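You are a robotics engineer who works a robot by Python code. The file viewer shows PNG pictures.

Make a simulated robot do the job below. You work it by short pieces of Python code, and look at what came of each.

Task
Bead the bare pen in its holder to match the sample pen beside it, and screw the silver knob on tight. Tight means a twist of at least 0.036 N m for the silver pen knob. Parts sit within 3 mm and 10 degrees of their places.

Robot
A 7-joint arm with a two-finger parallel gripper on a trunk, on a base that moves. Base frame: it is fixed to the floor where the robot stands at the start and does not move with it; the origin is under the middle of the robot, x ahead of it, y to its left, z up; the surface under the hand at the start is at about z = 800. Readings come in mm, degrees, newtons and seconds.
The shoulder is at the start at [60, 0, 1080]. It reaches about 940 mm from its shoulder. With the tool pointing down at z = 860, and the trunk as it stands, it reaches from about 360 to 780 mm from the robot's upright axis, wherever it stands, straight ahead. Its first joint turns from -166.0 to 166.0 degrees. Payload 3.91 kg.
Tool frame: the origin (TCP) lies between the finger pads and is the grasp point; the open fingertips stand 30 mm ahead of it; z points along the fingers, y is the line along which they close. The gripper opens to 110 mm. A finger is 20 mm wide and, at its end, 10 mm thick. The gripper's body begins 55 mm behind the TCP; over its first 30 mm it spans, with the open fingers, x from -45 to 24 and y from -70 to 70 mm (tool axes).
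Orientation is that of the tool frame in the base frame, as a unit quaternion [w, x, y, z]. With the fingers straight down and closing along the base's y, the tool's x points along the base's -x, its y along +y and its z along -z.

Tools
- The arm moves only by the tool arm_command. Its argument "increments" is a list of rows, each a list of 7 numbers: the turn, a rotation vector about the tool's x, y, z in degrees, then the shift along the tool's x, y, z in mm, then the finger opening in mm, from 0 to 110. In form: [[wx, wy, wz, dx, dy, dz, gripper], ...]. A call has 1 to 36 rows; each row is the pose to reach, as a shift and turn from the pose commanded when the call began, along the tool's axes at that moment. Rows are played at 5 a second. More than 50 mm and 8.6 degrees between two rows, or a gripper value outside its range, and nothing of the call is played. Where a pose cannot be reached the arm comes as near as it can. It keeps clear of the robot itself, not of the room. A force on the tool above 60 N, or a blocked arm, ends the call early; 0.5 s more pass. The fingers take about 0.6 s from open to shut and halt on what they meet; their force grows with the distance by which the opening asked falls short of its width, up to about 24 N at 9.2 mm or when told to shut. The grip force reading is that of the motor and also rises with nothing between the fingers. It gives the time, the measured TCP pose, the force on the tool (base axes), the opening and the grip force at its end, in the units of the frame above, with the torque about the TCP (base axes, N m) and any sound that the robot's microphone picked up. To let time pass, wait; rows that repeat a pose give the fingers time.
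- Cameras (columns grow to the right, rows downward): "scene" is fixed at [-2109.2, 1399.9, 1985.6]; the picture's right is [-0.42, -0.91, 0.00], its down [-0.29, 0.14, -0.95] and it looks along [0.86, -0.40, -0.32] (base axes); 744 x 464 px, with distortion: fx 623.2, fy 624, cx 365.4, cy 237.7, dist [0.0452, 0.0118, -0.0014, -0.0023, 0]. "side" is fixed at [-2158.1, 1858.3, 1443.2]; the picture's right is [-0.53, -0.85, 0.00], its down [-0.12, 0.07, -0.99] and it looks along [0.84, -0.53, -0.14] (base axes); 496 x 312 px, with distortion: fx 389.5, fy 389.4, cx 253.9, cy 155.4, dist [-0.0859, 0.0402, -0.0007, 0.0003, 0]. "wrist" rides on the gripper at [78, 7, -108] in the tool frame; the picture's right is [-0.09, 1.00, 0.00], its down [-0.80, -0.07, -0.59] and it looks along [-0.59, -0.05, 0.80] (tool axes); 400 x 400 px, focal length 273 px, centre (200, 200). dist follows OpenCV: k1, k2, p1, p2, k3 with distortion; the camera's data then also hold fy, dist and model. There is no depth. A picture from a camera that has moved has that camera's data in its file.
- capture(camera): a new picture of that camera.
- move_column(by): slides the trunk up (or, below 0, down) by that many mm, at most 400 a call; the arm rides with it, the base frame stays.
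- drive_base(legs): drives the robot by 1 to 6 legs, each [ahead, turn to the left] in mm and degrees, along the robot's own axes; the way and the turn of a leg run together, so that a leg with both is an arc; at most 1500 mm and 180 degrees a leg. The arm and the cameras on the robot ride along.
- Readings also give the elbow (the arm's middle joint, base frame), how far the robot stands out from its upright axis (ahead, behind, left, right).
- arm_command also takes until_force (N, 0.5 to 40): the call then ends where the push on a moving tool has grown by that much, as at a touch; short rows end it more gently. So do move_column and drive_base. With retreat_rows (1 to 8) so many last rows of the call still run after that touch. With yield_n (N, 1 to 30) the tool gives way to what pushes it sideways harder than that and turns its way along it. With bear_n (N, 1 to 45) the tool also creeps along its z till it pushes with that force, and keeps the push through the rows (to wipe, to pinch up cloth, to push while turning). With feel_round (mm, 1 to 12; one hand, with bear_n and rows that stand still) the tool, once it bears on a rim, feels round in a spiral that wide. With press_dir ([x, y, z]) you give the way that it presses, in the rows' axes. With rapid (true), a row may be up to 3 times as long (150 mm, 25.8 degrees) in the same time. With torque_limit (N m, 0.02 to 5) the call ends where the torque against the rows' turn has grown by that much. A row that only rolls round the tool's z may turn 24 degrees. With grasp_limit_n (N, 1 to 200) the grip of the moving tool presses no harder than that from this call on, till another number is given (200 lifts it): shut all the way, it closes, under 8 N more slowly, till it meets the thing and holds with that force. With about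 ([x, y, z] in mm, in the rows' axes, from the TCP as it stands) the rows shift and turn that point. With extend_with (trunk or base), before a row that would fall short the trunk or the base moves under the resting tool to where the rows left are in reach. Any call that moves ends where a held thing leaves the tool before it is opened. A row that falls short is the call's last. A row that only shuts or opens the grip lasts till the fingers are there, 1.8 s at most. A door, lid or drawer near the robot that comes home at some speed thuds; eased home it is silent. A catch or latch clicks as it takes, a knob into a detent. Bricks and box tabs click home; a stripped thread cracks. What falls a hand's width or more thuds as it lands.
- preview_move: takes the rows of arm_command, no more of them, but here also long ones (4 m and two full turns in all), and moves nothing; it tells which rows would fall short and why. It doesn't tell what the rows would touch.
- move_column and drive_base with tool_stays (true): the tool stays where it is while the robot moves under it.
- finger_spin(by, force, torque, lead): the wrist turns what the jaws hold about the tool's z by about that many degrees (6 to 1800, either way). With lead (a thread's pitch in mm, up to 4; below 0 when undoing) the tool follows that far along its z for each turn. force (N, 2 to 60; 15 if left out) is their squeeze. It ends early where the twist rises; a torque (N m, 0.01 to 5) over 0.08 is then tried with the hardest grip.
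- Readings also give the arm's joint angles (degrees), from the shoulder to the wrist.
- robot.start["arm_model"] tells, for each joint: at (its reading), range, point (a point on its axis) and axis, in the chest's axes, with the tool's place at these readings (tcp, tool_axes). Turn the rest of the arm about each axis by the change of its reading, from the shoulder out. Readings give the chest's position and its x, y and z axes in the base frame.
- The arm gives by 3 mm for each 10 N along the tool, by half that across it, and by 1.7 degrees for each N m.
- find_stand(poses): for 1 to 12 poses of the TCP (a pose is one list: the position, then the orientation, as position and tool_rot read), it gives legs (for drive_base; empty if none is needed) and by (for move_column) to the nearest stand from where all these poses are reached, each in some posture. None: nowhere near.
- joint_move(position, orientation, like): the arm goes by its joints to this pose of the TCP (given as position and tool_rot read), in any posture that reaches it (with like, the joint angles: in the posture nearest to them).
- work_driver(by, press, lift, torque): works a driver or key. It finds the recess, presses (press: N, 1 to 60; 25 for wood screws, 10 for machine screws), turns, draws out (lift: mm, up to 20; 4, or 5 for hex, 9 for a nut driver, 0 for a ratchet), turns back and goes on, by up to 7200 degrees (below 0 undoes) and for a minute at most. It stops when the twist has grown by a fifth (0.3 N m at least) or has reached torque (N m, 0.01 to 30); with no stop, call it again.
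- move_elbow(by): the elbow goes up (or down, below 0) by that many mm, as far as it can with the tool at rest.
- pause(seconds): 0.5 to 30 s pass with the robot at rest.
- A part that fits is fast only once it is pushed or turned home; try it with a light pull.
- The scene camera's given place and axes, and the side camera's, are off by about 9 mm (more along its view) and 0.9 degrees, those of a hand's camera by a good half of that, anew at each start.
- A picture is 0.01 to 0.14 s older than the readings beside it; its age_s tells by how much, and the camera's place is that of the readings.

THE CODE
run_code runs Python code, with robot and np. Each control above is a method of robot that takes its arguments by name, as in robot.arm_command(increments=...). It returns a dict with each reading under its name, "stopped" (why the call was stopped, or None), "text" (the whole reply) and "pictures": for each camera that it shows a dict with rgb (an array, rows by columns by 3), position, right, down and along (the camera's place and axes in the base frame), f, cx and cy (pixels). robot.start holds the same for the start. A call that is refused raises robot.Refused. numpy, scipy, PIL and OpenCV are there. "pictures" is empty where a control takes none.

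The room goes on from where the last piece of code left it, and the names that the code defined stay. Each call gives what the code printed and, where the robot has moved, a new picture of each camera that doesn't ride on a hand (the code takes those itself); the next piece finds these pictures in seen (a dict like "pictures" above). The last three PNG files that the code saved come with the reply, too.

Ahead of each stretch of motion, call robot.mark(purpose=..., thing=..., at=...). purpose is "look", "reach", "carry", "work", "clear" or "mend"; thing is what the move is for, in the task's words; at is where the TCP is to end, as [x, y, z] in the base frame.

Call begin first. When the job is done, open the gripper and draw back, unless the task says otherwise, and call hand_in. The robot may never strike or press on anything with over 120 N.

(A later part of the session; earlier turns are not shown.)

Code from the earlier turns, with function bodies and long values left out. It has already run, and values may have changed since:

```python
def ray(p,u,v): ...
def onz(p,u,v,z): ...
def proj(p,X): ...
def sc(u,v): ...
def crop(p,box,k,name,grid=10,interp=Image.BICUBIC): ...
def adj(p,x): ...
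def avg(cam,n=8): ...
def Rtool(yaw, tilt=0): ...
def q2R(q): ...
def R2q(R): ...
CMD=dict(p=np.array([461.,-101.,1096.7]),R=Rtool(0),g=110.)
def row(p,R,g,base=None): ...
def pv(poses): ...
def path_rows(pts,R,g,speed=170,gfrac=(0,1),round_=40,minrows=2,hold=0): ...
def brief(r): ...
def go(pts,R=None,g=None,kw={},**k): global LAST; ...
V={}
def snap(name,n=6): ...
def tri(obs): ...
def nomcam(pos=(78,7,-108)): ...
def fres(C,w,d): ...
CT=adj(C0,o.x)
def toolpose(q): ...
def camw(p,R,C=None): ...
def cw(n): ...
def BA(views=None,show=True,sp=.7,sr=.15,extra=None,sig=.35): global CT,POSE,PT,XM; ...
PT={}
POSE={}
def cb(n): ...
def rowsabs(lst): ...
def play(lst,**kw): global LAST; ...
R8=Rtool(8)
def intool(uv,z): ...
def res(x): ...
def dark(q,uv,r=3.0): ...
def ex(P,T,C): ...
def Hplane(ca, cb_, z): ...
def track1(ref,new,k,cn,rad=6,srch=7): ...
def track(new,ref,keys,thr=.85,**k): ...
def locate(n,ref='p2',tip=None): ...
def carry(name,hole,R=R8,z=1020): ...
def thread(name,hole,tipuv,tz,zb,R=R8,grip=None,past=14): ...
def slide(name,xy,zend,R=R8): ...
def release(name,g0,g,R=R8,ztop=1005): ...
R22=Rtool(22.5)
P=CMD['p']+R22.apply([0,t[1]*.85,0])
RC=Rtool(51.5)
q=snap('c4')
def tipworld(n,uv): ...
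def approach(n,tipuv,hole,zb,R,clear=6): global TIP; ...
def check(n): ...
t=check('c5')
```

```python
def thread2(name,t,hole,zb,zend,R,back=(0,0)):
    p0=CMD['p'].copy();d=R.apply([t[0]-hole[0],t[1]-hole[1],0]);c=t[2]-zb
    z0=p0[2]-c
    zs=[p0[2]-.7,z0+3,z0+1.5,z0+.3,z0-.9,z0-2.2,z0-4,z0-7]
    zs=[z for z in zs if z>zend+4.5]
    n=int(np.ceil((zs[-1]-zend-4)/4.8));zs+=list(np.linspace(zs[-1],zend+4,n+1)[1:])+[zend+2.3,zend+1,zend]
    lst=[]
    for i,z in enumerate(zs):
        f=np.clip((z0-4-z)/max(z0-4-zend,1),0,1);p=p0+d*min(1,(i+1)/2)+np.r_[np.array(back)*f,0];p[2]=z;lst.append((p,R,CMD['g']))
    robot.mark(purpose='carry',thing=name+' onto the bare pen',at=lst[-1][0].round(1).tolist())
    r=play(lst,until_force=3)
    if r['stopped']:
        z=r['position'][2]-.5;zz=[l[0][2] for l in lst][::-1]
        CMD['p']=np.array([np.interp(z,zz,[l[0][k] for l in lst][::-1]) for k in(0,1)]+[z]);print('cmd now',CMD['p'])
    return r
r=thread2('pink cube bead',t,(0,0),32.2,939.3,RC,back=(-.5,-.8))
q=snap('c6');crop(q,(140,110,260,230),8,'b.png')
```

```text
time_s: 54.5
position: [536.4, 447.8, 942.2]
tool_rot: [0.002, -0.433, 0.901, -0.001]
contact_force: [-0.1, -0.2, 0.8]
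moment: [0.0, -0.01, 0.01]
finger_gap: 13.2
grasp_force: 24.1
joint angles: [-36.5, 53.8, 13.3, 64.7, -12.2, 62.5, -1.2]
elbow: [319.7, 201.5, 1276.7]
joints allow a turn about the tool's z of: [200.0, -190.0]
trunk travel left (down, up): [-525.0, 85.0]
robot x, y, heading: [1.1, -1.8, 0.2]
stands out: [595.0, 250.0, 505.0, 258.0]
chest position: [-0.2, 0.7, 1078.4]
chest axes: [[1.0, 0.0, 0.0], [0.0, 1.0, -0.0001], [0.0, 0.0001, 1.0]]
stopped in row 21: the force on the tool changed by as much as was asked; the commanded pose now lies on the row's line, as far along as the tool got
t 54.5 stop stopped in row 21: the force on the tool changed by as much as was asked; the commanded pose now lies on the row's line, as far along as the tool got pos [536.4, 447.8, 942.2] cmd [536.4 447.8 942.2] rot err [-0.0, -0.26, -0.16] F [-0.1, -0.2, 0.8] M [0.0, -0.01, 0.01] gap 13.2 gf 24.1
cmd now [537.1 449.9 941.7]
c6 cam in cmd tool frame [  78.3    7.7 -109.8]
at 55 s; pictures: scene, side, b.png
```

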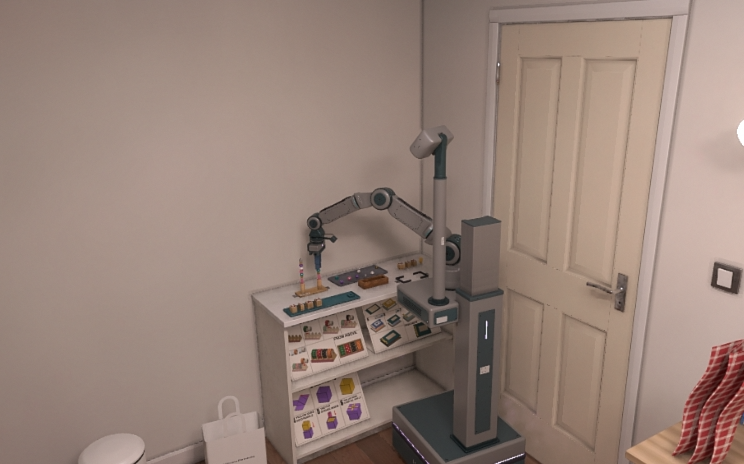

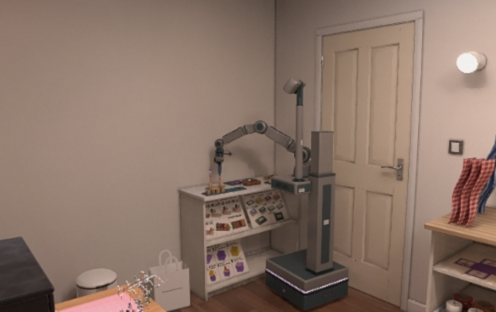

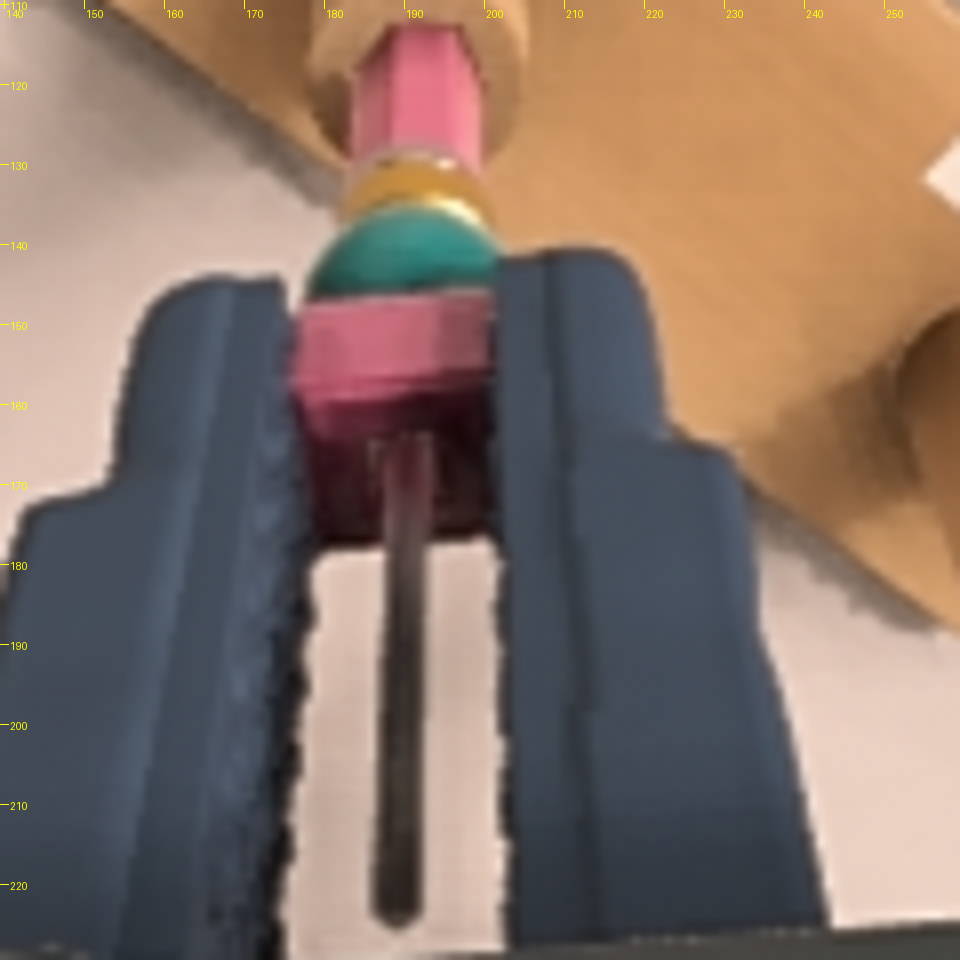

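```python
c=cb('m3');vs=np.array([onz(c,*uv,811.5) for uv in((247.2,26.2),(265.3,30.5),(273.5,46.5),(267.5,64.8),(252.5,76),(236.5,72.6),(228.3,57),(232,38.5))]);m=vs.mean(0);print(m)
print([(np.linalg.norm(v-m).round(1),(np.degrees(np.arctan2(*(v-m)[1::-1]))%45).round(1)) for v in vs])
crop(V['p3'],(295,105,375,175),14,'a.png');crop(V['c5'],(250,150,320,225),14,'b.png')
crop(V['m3'],(215,0,400,85),7,'c.png')
```

```text
[587.3 141.8 811.5]
[(np.float64(9.9), np.float64(16.7)), (np.float64(9.8), np.float64(14.0)), (np.float64(10.1), np.float64(15.2)), (np.float64(9.8), np.float64(16.4)), (np.float64(10.0), np.float64(15.0)), (np.float64(9.9), np.float64(14.9)), (np.float64(9.7), np.float64(14.1)), (np.float64(9.9), np.float64(16.1))]
at 55 s; pictures: a.png, b.png, c.png
```

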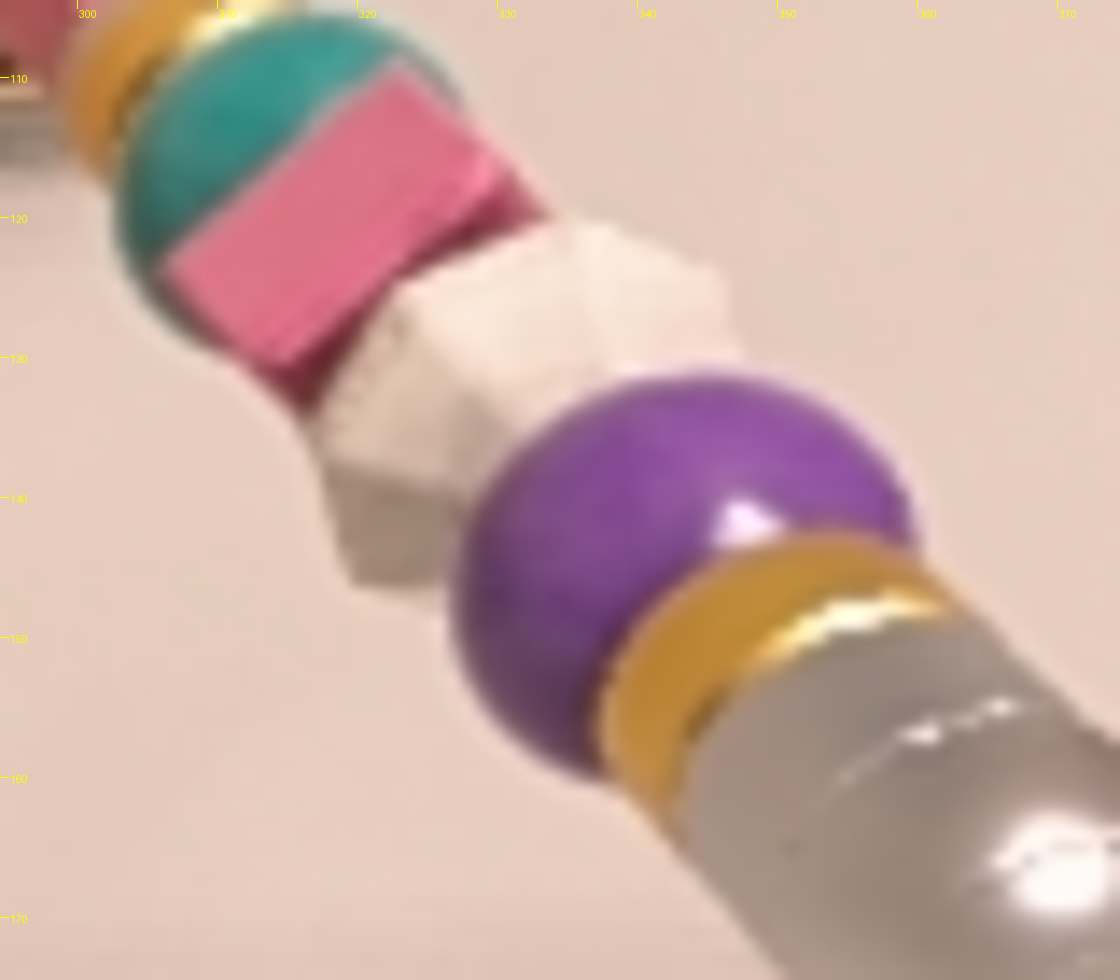

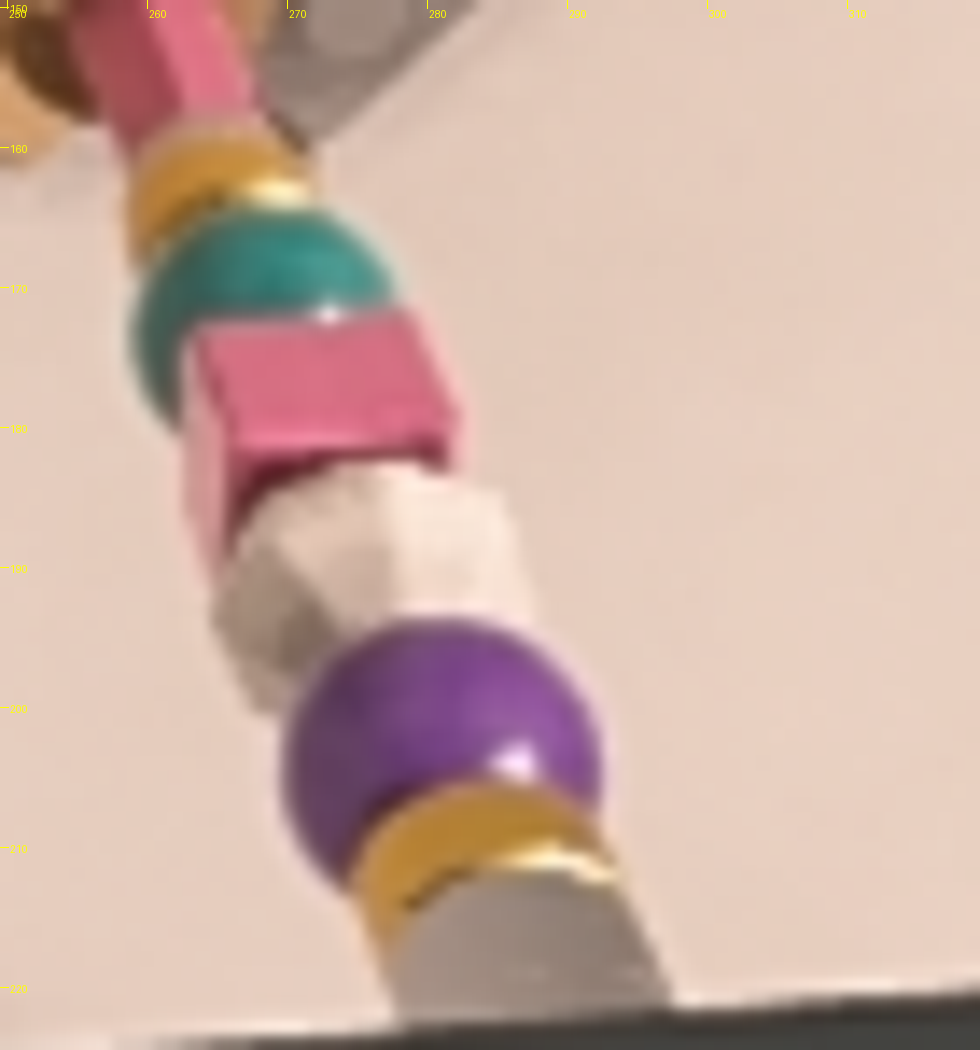

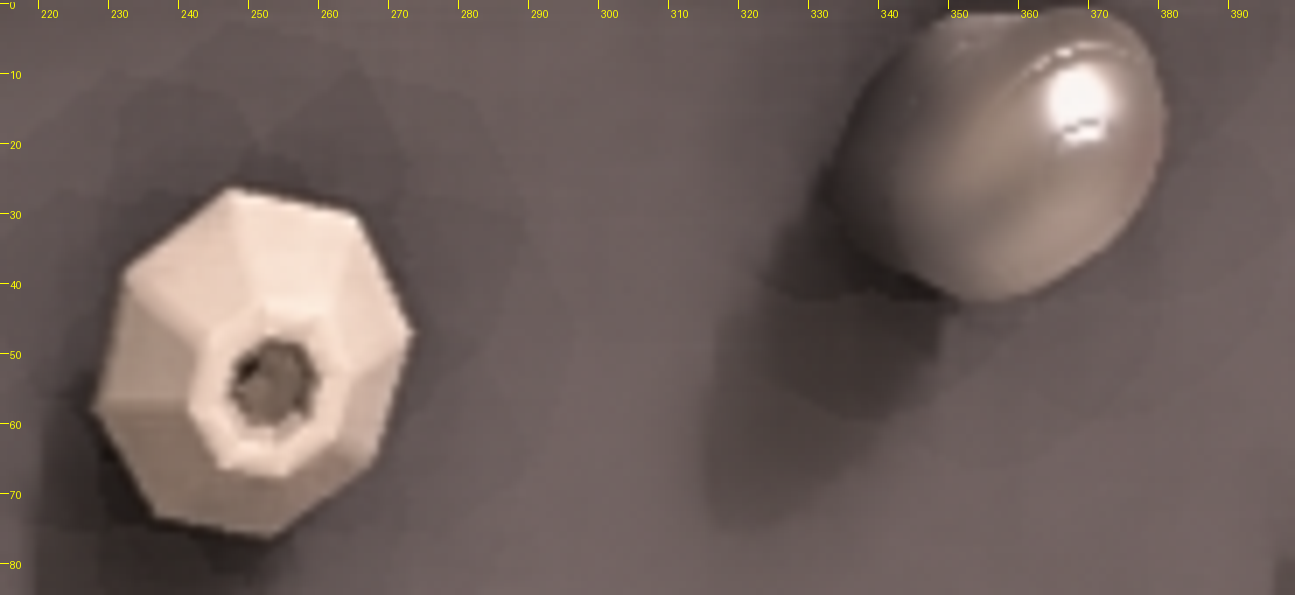

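```python
c=cb('p3');vs=np.array([onz(c,*uv,931) for uv in((319.6,146),(317,136.5),(322.8,125.2),(336,120.3),(346,124))])
print([(np.linalg.norm(d).round(1),(np.degrees(np.arctan2(d[1],d[0]))%45).round(1)) for d in np.diff(vs,axis=0)])
release('pink cube bead',13.5,30,R=RC)
q=snap('c7',4);crop(q,(150,80,320,225),7,'b.png')
RW=Rtool(37.8);T=np.array([587.1,141.8])
robot.mark(purpose='reach',thing='faceted white bead',at=[T[0],T[1],834.5])
r=go([[543,390,1005],[T[0]-2,T[1]+6,910],[T[0],T[1],865],[T[0],T[1],834.5]],RW,30,speed=170,round_=55)
q=snap('w1');crop(q,(130,110,270,220),9,'a.png')
```

```text
[(np.float64(7.5), np.float64(30.2)), (np.float64(7.7), np.float64(35.3)), (np.float64(8.0), np.float64(25.9)), (np.float64(7.4), np.float64(28.9))]
t 56.6 stop None pos [535.4, 448.8, 1004.9] cmd [ 537.1  449.9 1005. ] rot err [-0.0, -0.26, -0.16] F [-0.9, -0.8, 0.4] M [0.02, 0.0, 0.0] gap 29.5 gf 0.0
c7 cam in cmd tool frame [  78.5    7.1 -109.2]
t 60.2 stop None pos [589.4, 141.2, 834.7] cmd [587.1 141.8 834.5] rot err [-0.18, -0.18, 0.37] F [0.0, 0.1, -0.1] M [0.02, -0.02, 0.0] gap 29.5 gf 0.2
w1 cam in cmd tool frame [  77.1    5.7 -109.2]
at 60 s; pictures: scene, side, b.png, a.png
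```

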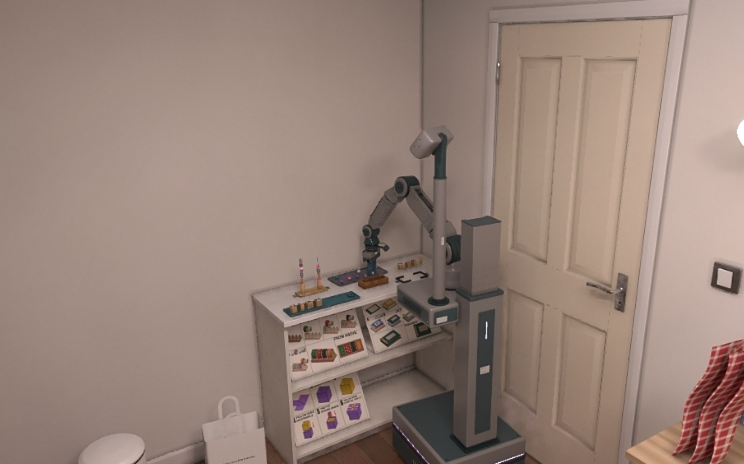

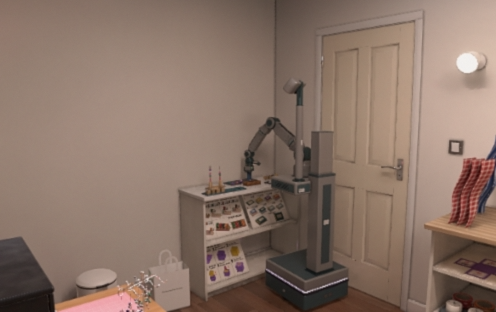

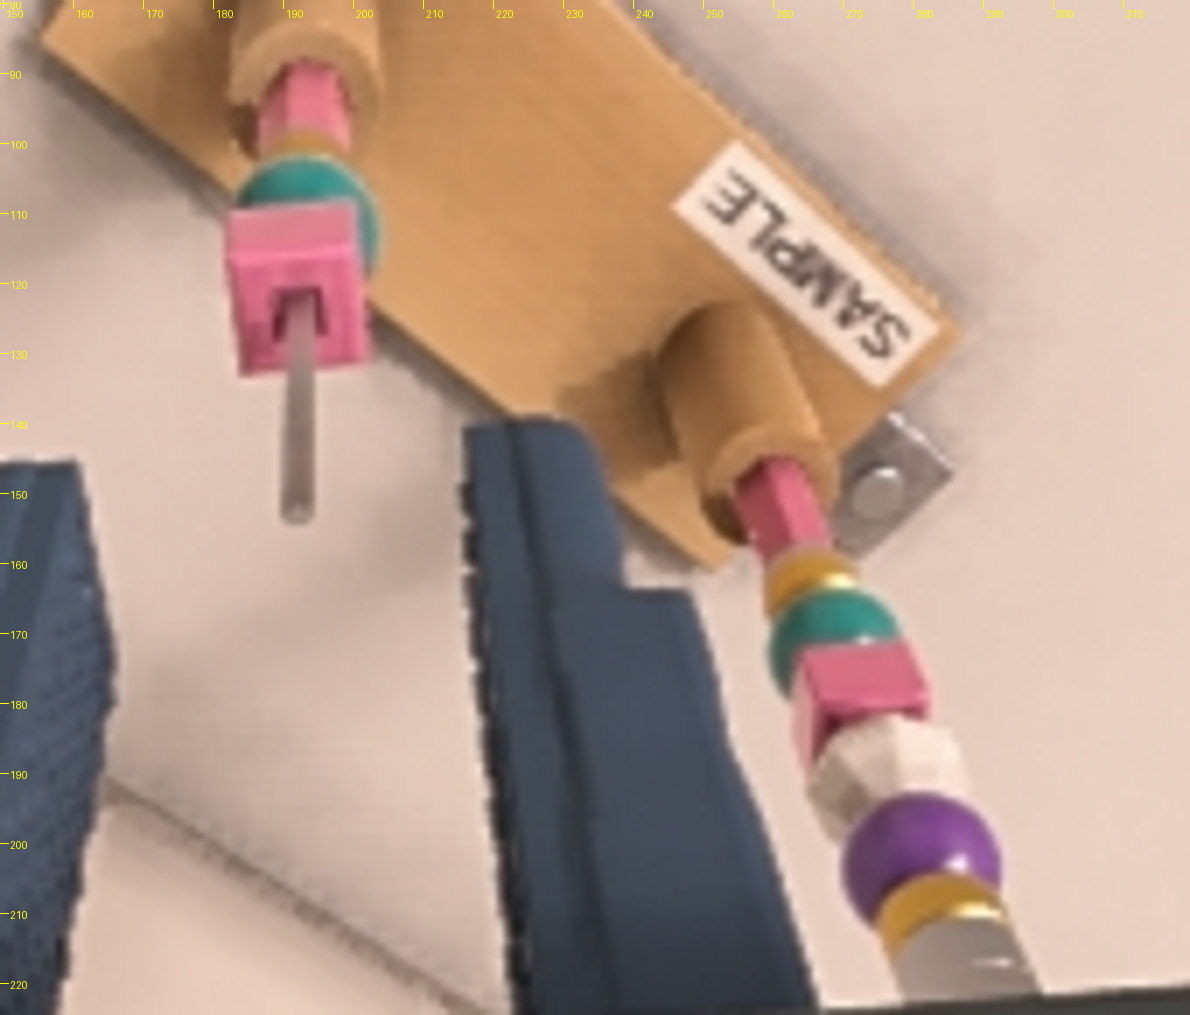

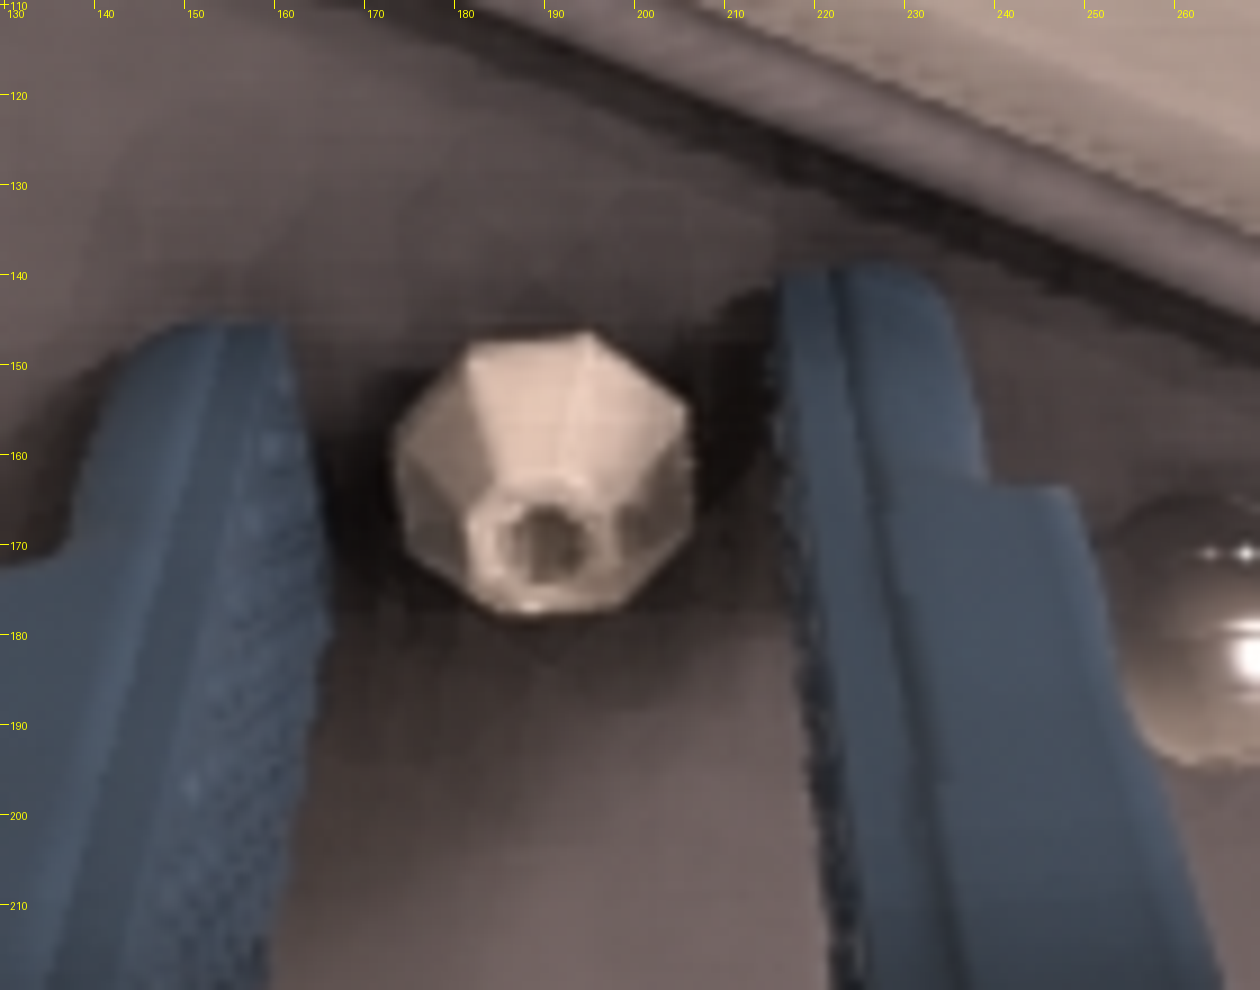

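```python
print('centre',intool((189.9,162.4),23.7),'hole',intool((189.7,169.9),15.6))
P=CMD['p'].copy()
r=play([(P,RW,g) for g in (25,21,18.5,15,8,8)])
q=snap('w2');crop(q,(150,125,230,200),14,'b.png')
```

```text
centre [ 0.6  0.2 23.7] hole [ 0.6  0.2 15.6]
t 61.7 stop None pos [588.2, 140.5, 835.8] cmd [587.1 141.8 834.5] rot err [-0.11, -0.04, -0.24] F [0.2, 0.1, 0.5] M [0.01, -0.02, 0.01] gap 17.4 gf 24.1
w2 cam in cmd tool frame [  77.3    6.8 -110.5]
at 62 s; pictures: scene, side, b.png
```

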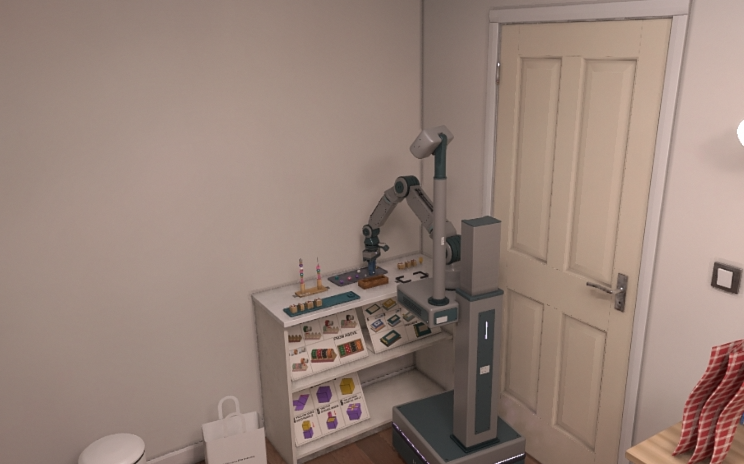

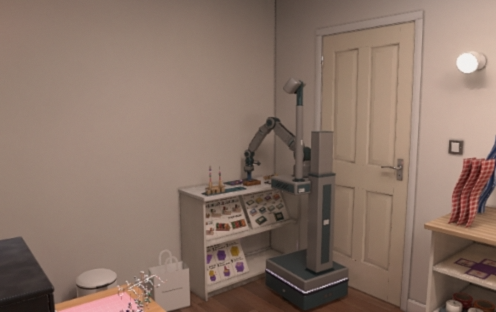

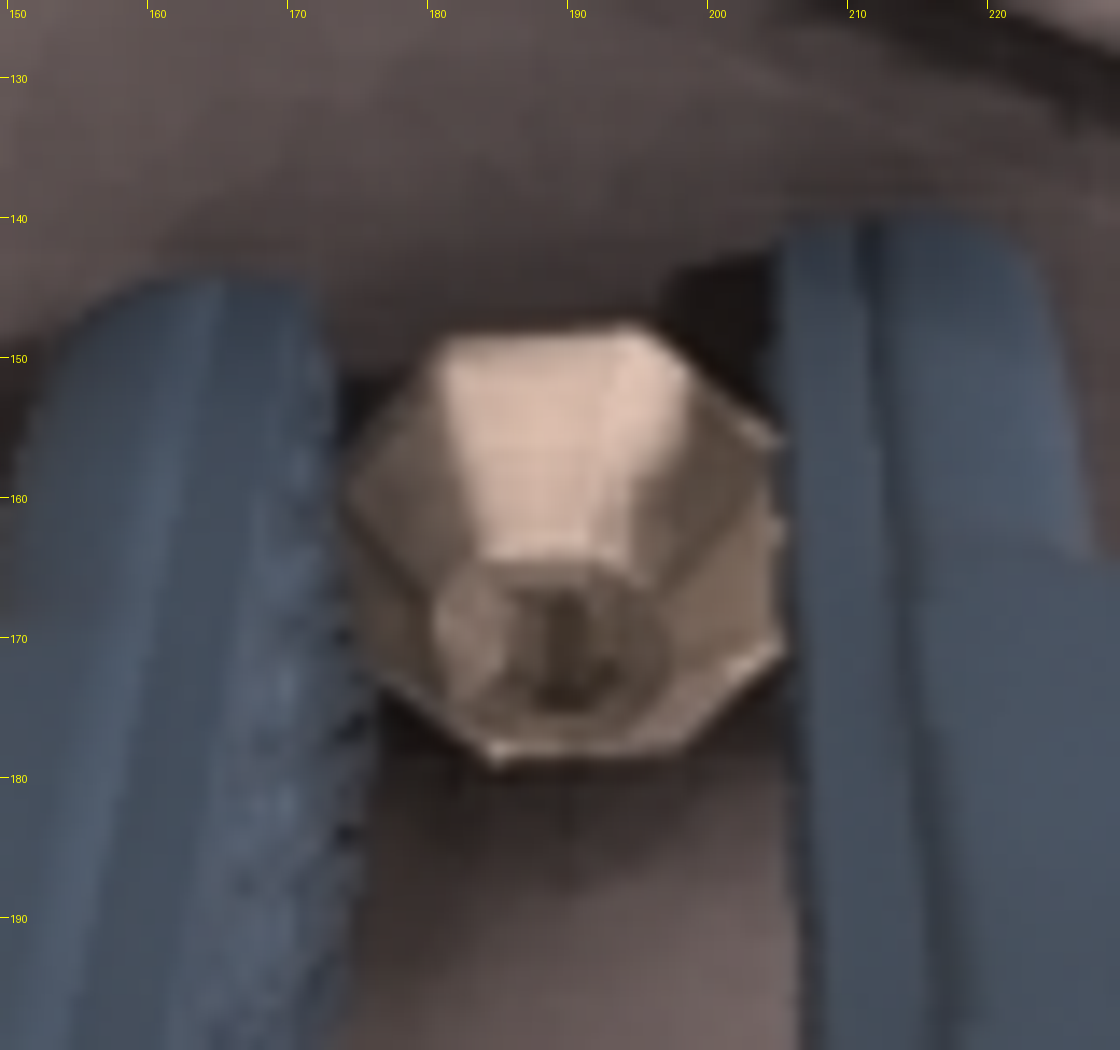

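```python
print('centre',intool((189.6,163.4),23.7),'hole',intool((189.2,170.8),15.6))
R30=Rtool(30)
def carry(name,hole,R=R8,z=1020,aim=(537.0,450.2)):
    tg=np.r_[np.array(aim)-R.apply([hole[0],hole[1],0])[:2],z]
    robot.mark(purpose='carry',thing=name+' onto the bare pen',at=tg.round(1).tolist())
    p=CMD['p'];mid=p+(tg-p)*.75;mid[2]=z+3
    return go([[p[0],p[1],885],mid,tg],R,None,speed=180,round_=55)
carry('faceted white bead',(0,0),R=R30,z=1020)
q=snap('w3');crop(q,(140,70,260,190),9,'b.png');locate('w3')
```

```text
centre [ 0.  -0.1 23.7] hole [ 0.  -0.1 15.6]
t 65.1 stop None pos [536.6, 449.1, 1020.8] cmd [ 537.   450.2 1020. ] rot err [0.19, 0.17, 0.02] F [-0.5, 0.3, 0.3] M [-0.02, -0.02, 0.01] gap 17.4 gf 24.0
w3 cam in cmd tool frame [  78.4    6.  -109. ]
w3 ['scrA', 'scrB', 'lab1', 'lab2', 'lab3', 'lab4', 'plB'] pose-cmd [-0.3 -0.2  0.5] rms 0.39 tip in tool [0.89, -1.25, 54.12] px [188.5 139.3]
at 65 s; pictures: scene, side, b.png
```

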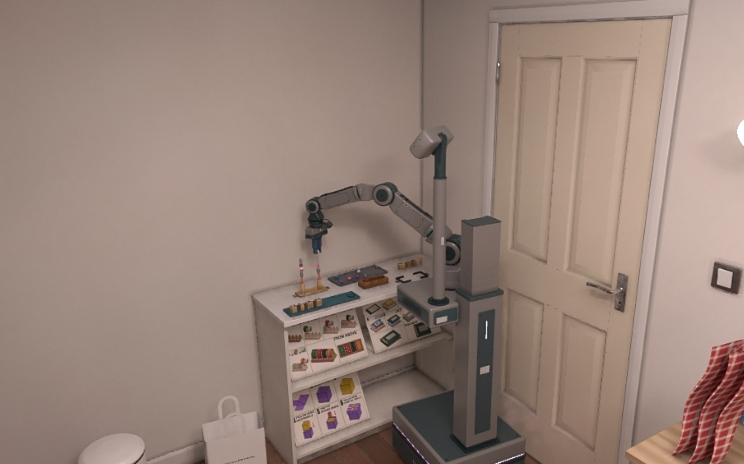

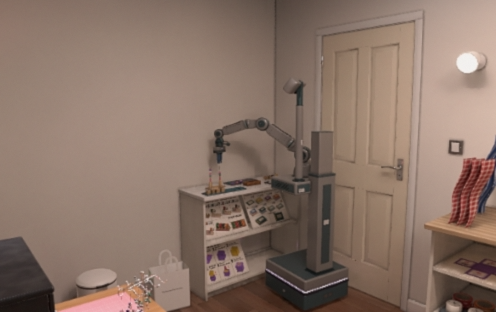

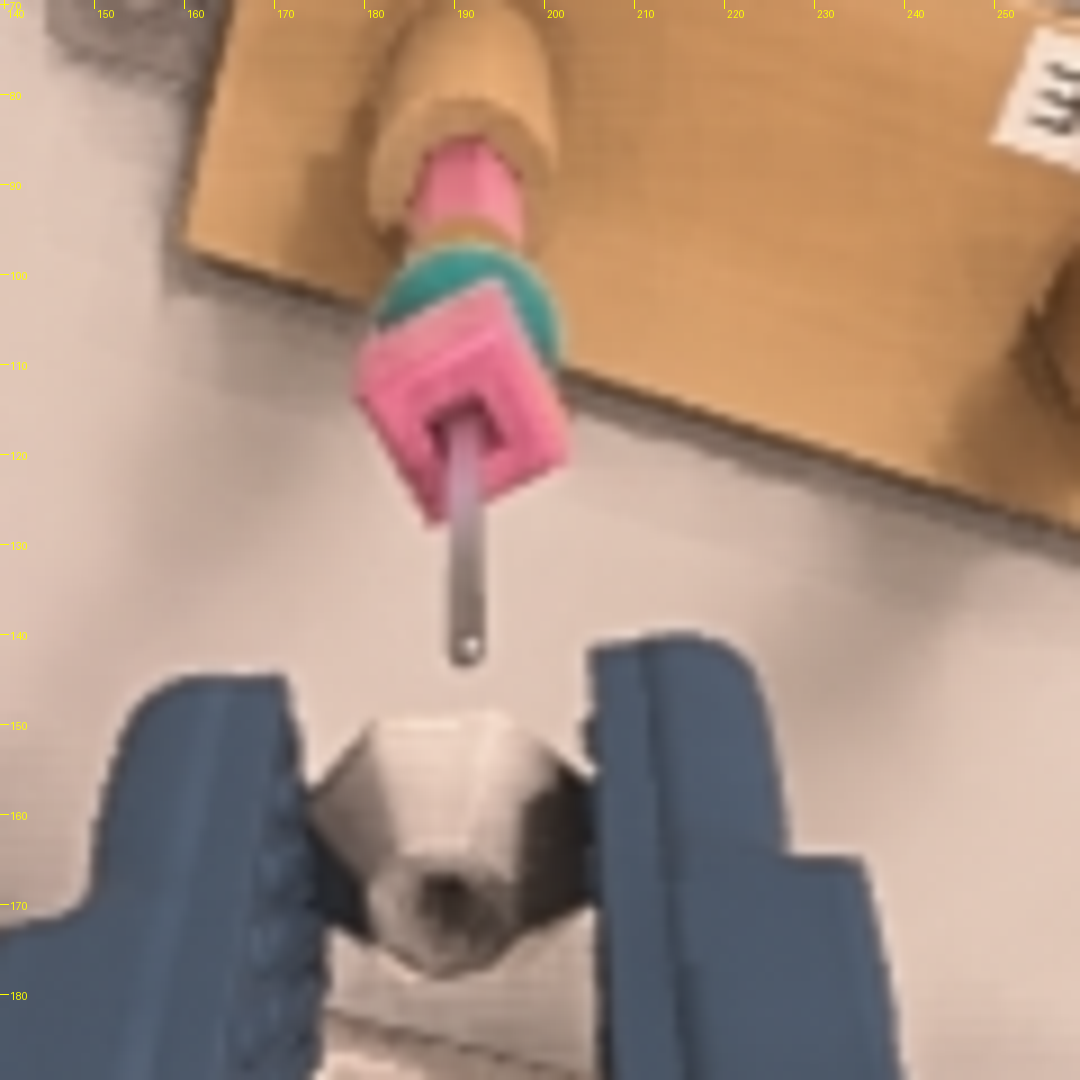

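```python
approach('w3',(191.3,141.5),(0,.1),32,R30)
t=check('w4')
if np.hypot(t[0],t[1]-.1)<1.3:
    r=thread2('faceted white bead',t,(0,.1),32,953.5,R30,back=(-.3,-.5))
    q=snap('w5');crop(q,(140,110,260,230),8,'a.png')
```

```text
tip world [537.  450.8 966.4]
tip tool [-0.8  0.4 54.1]
t 66.4 stop None pos [537.3, 449.0, 1003.2] cmd [ 537.5  450.9 1003.9] rot err [0.19, 0.17, 0.02] F [-0.1, 0.0, 0.1] M [0.02, 0.0, -0.01] gap 17.4 gf 23.7
w4 cam in cmd tool frame [  78.     6.  -108.6]
w4 ['scrA', 'scrB', 'lab1', 'lab2', 'lab3', 'lab4', 'plB'] pose-cmd [-0.2 -1.1 -0. ] rms 0.35 tip in tool [1.31, -0.73, 37.5] px [188.7 150.3]
TIP in tool [-0.37, 0.91, 37.5] rod px [array([191.7, 152.6]), array([191.9, 145.3]), array([192.1, 138.7])]
time_s: 70.8
position: [537.4, 450.5, 955.7]
tool_rot: [-0.001, -0.259, 0.966, 0.002]
contact_force: [-0.4, -0.8, -0.1]
moment: [-0.04, 0.0, 0.01]
finger_gap: 17.4
grasp_force: 24.3
joint angles: [-39.1, 53.0, 8.3, 63.3, -7.1, 64.2, 17.2]
elbow: [310.5, 209.0, 1277.9]
joints allow a turn about the tool's z of: [180.0, -210.0]
trunk travel left (down, up): [-525.0, 85.0]
robot x, y, heading: [1.1, -1.8, 0.2]
stands out: [594.0, 250.0, 511.0, 258.0]
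chest position: [-0.2, 0.7, 1078.4]
chest axes: [[1.0, -0.0001, 0.0], [0.0001, 1.0, -0.0002], [0.0, 0.0002, 1.0]]
stopped in row 19: the force on the tool changed by as much as was asked; the commanded pose now lies on the row's line, as far along as the tool got
t 70.8 stop stopped in row 19: the force on the tool changed by as much as was asked; the commanded pose now lies on the row's line, as far along as the tool got pos [537.4, 450.5, 955.7] cmd [537.4 450.5 955.7] rot err [0.19, 0.17, 0.02] F [-0.4, -0.8, -0.1] M [-0.04, 0.0, 0.01] gap 17.4 gf 24.3
cmd now [537.1 451.3 955.2]
w5 cam in cmd tool frame [  77.3    5.6 -108.5]
at 71 s; pictures: scene, side, b.png, a.png
```

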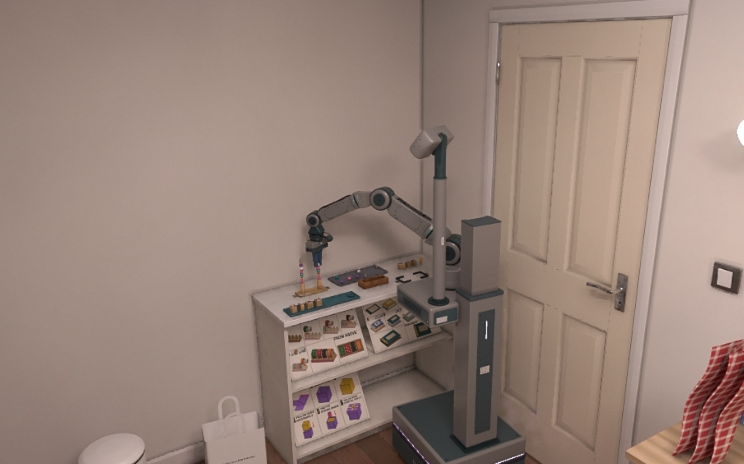

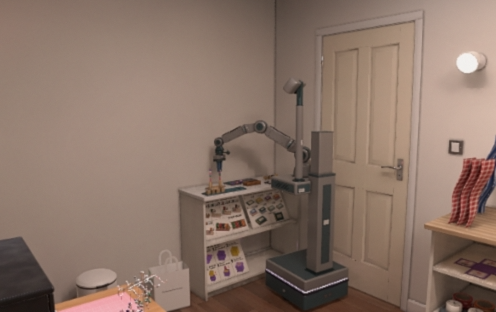

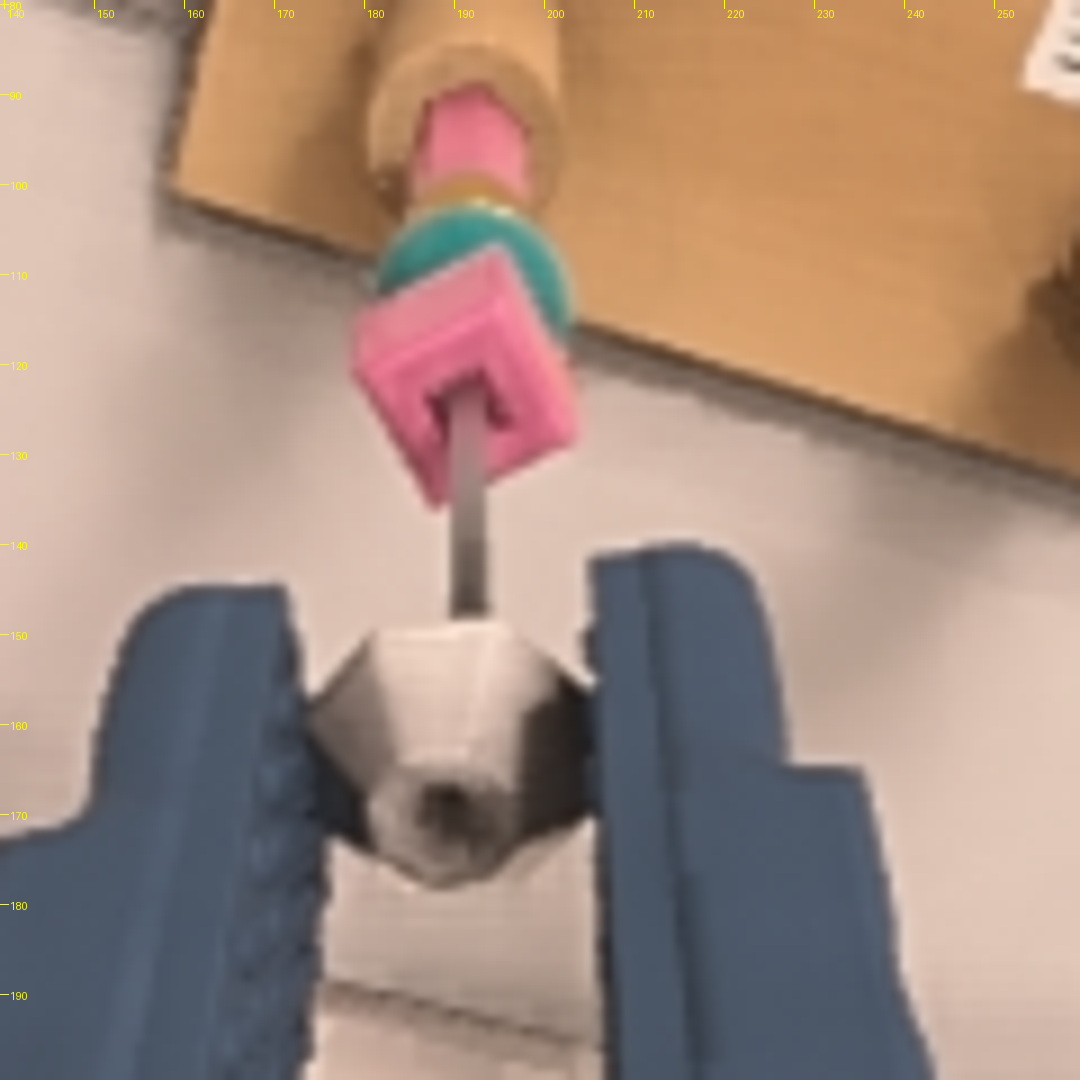

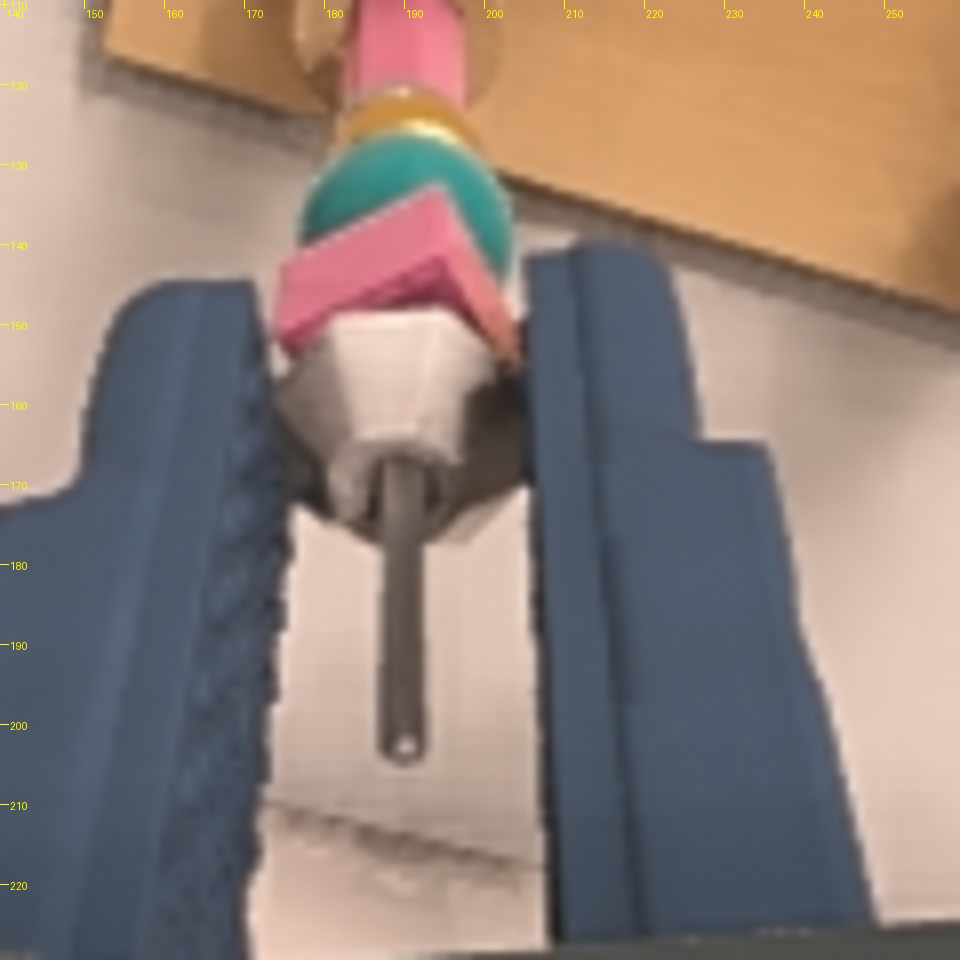

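```python
crop(V['p4'],(0,80,120,225),8,'a.png')
c=cb('p4')
for nm,uv in dict(left_in1=(67,112),left_in2=(84,155),left_in3=(103,199),front_in1=(10,101),front_in2=(45,96),left_out=(74,108)).items():
    X=onz(c,*uv,807);print(nm,X,'rel',R8.inv().apply(X-PT['purp']))
```

```text
left_in1 [539.9 346.9 807. ] rel [ 8.9 22.7 11.3]
left_in2 [579.1 352.8 807. ] rel [-30.7  23.1  11.3]
left_in3 [628.7 361.9 807. ] rel [-81.1  25.3  11.3]
front_in1 [533.1 303.6 807. ] rel [ 21.7 -19.2  11.3]
front_in2 [527.8 332.6 807. ] rel [22.9 10.2 11.3]
left_out [536.3 353.3 807. ] rel [11.5 29.6 11.3]
at 71 s; pictures: a.png
```

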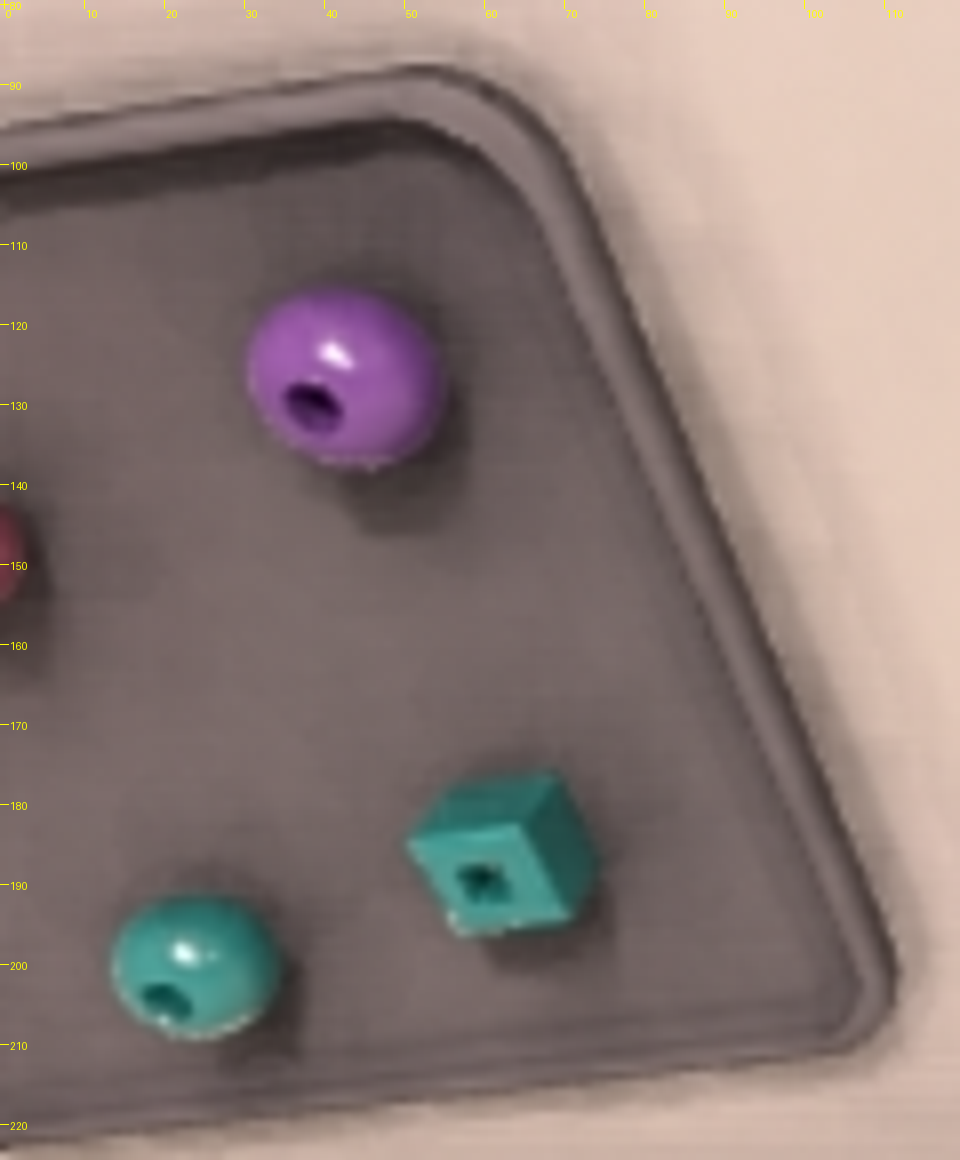

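```python
release('faceted white bead',17.5,28,R=R30)
q=snap('w6',4);crop(q,(150,80,340,215),7,'b.png')
T=PT['purp']
robot.mark(purpose='reach',thing='round purple bead',at=[T[0],T[1],835.5])
r=go([[545,385,1005],[T[0],T[1]+2,940],[T[0],T[1],856]],R8,24,speed=140,round_=40)
q=snap('u1');crop(q,(130,100,270,210),9,'a.png')
```

```text
t 72.9 stop None pos [538.3, 451.4, 1006.5] cmd [ 537.1  451.3 1005. ] rot err [-0.19, -0.17, 0.02] F [0.0, 0.2, -0.6] M [-0.01, 0.01, 0.02] gap 28.6 gf 0.0
w6 cam in cmd tool frame [  76.6    7.6 -109.2]
t 75.5 stop None pos [550.3, 326.3, 856.8] cmd [551.9 325.6 856. ] rot err [-0.12, 0.11, 0.15] F [0.9, 0.1, 0.5] M [-0.03, 0.01, -0.01] gap 24.9 gf 0.0
u1 cam in cmd tool frame [  77.9    8.1 -108.2]
at 76 s; pictures: scene, side, b.png, a.png
```

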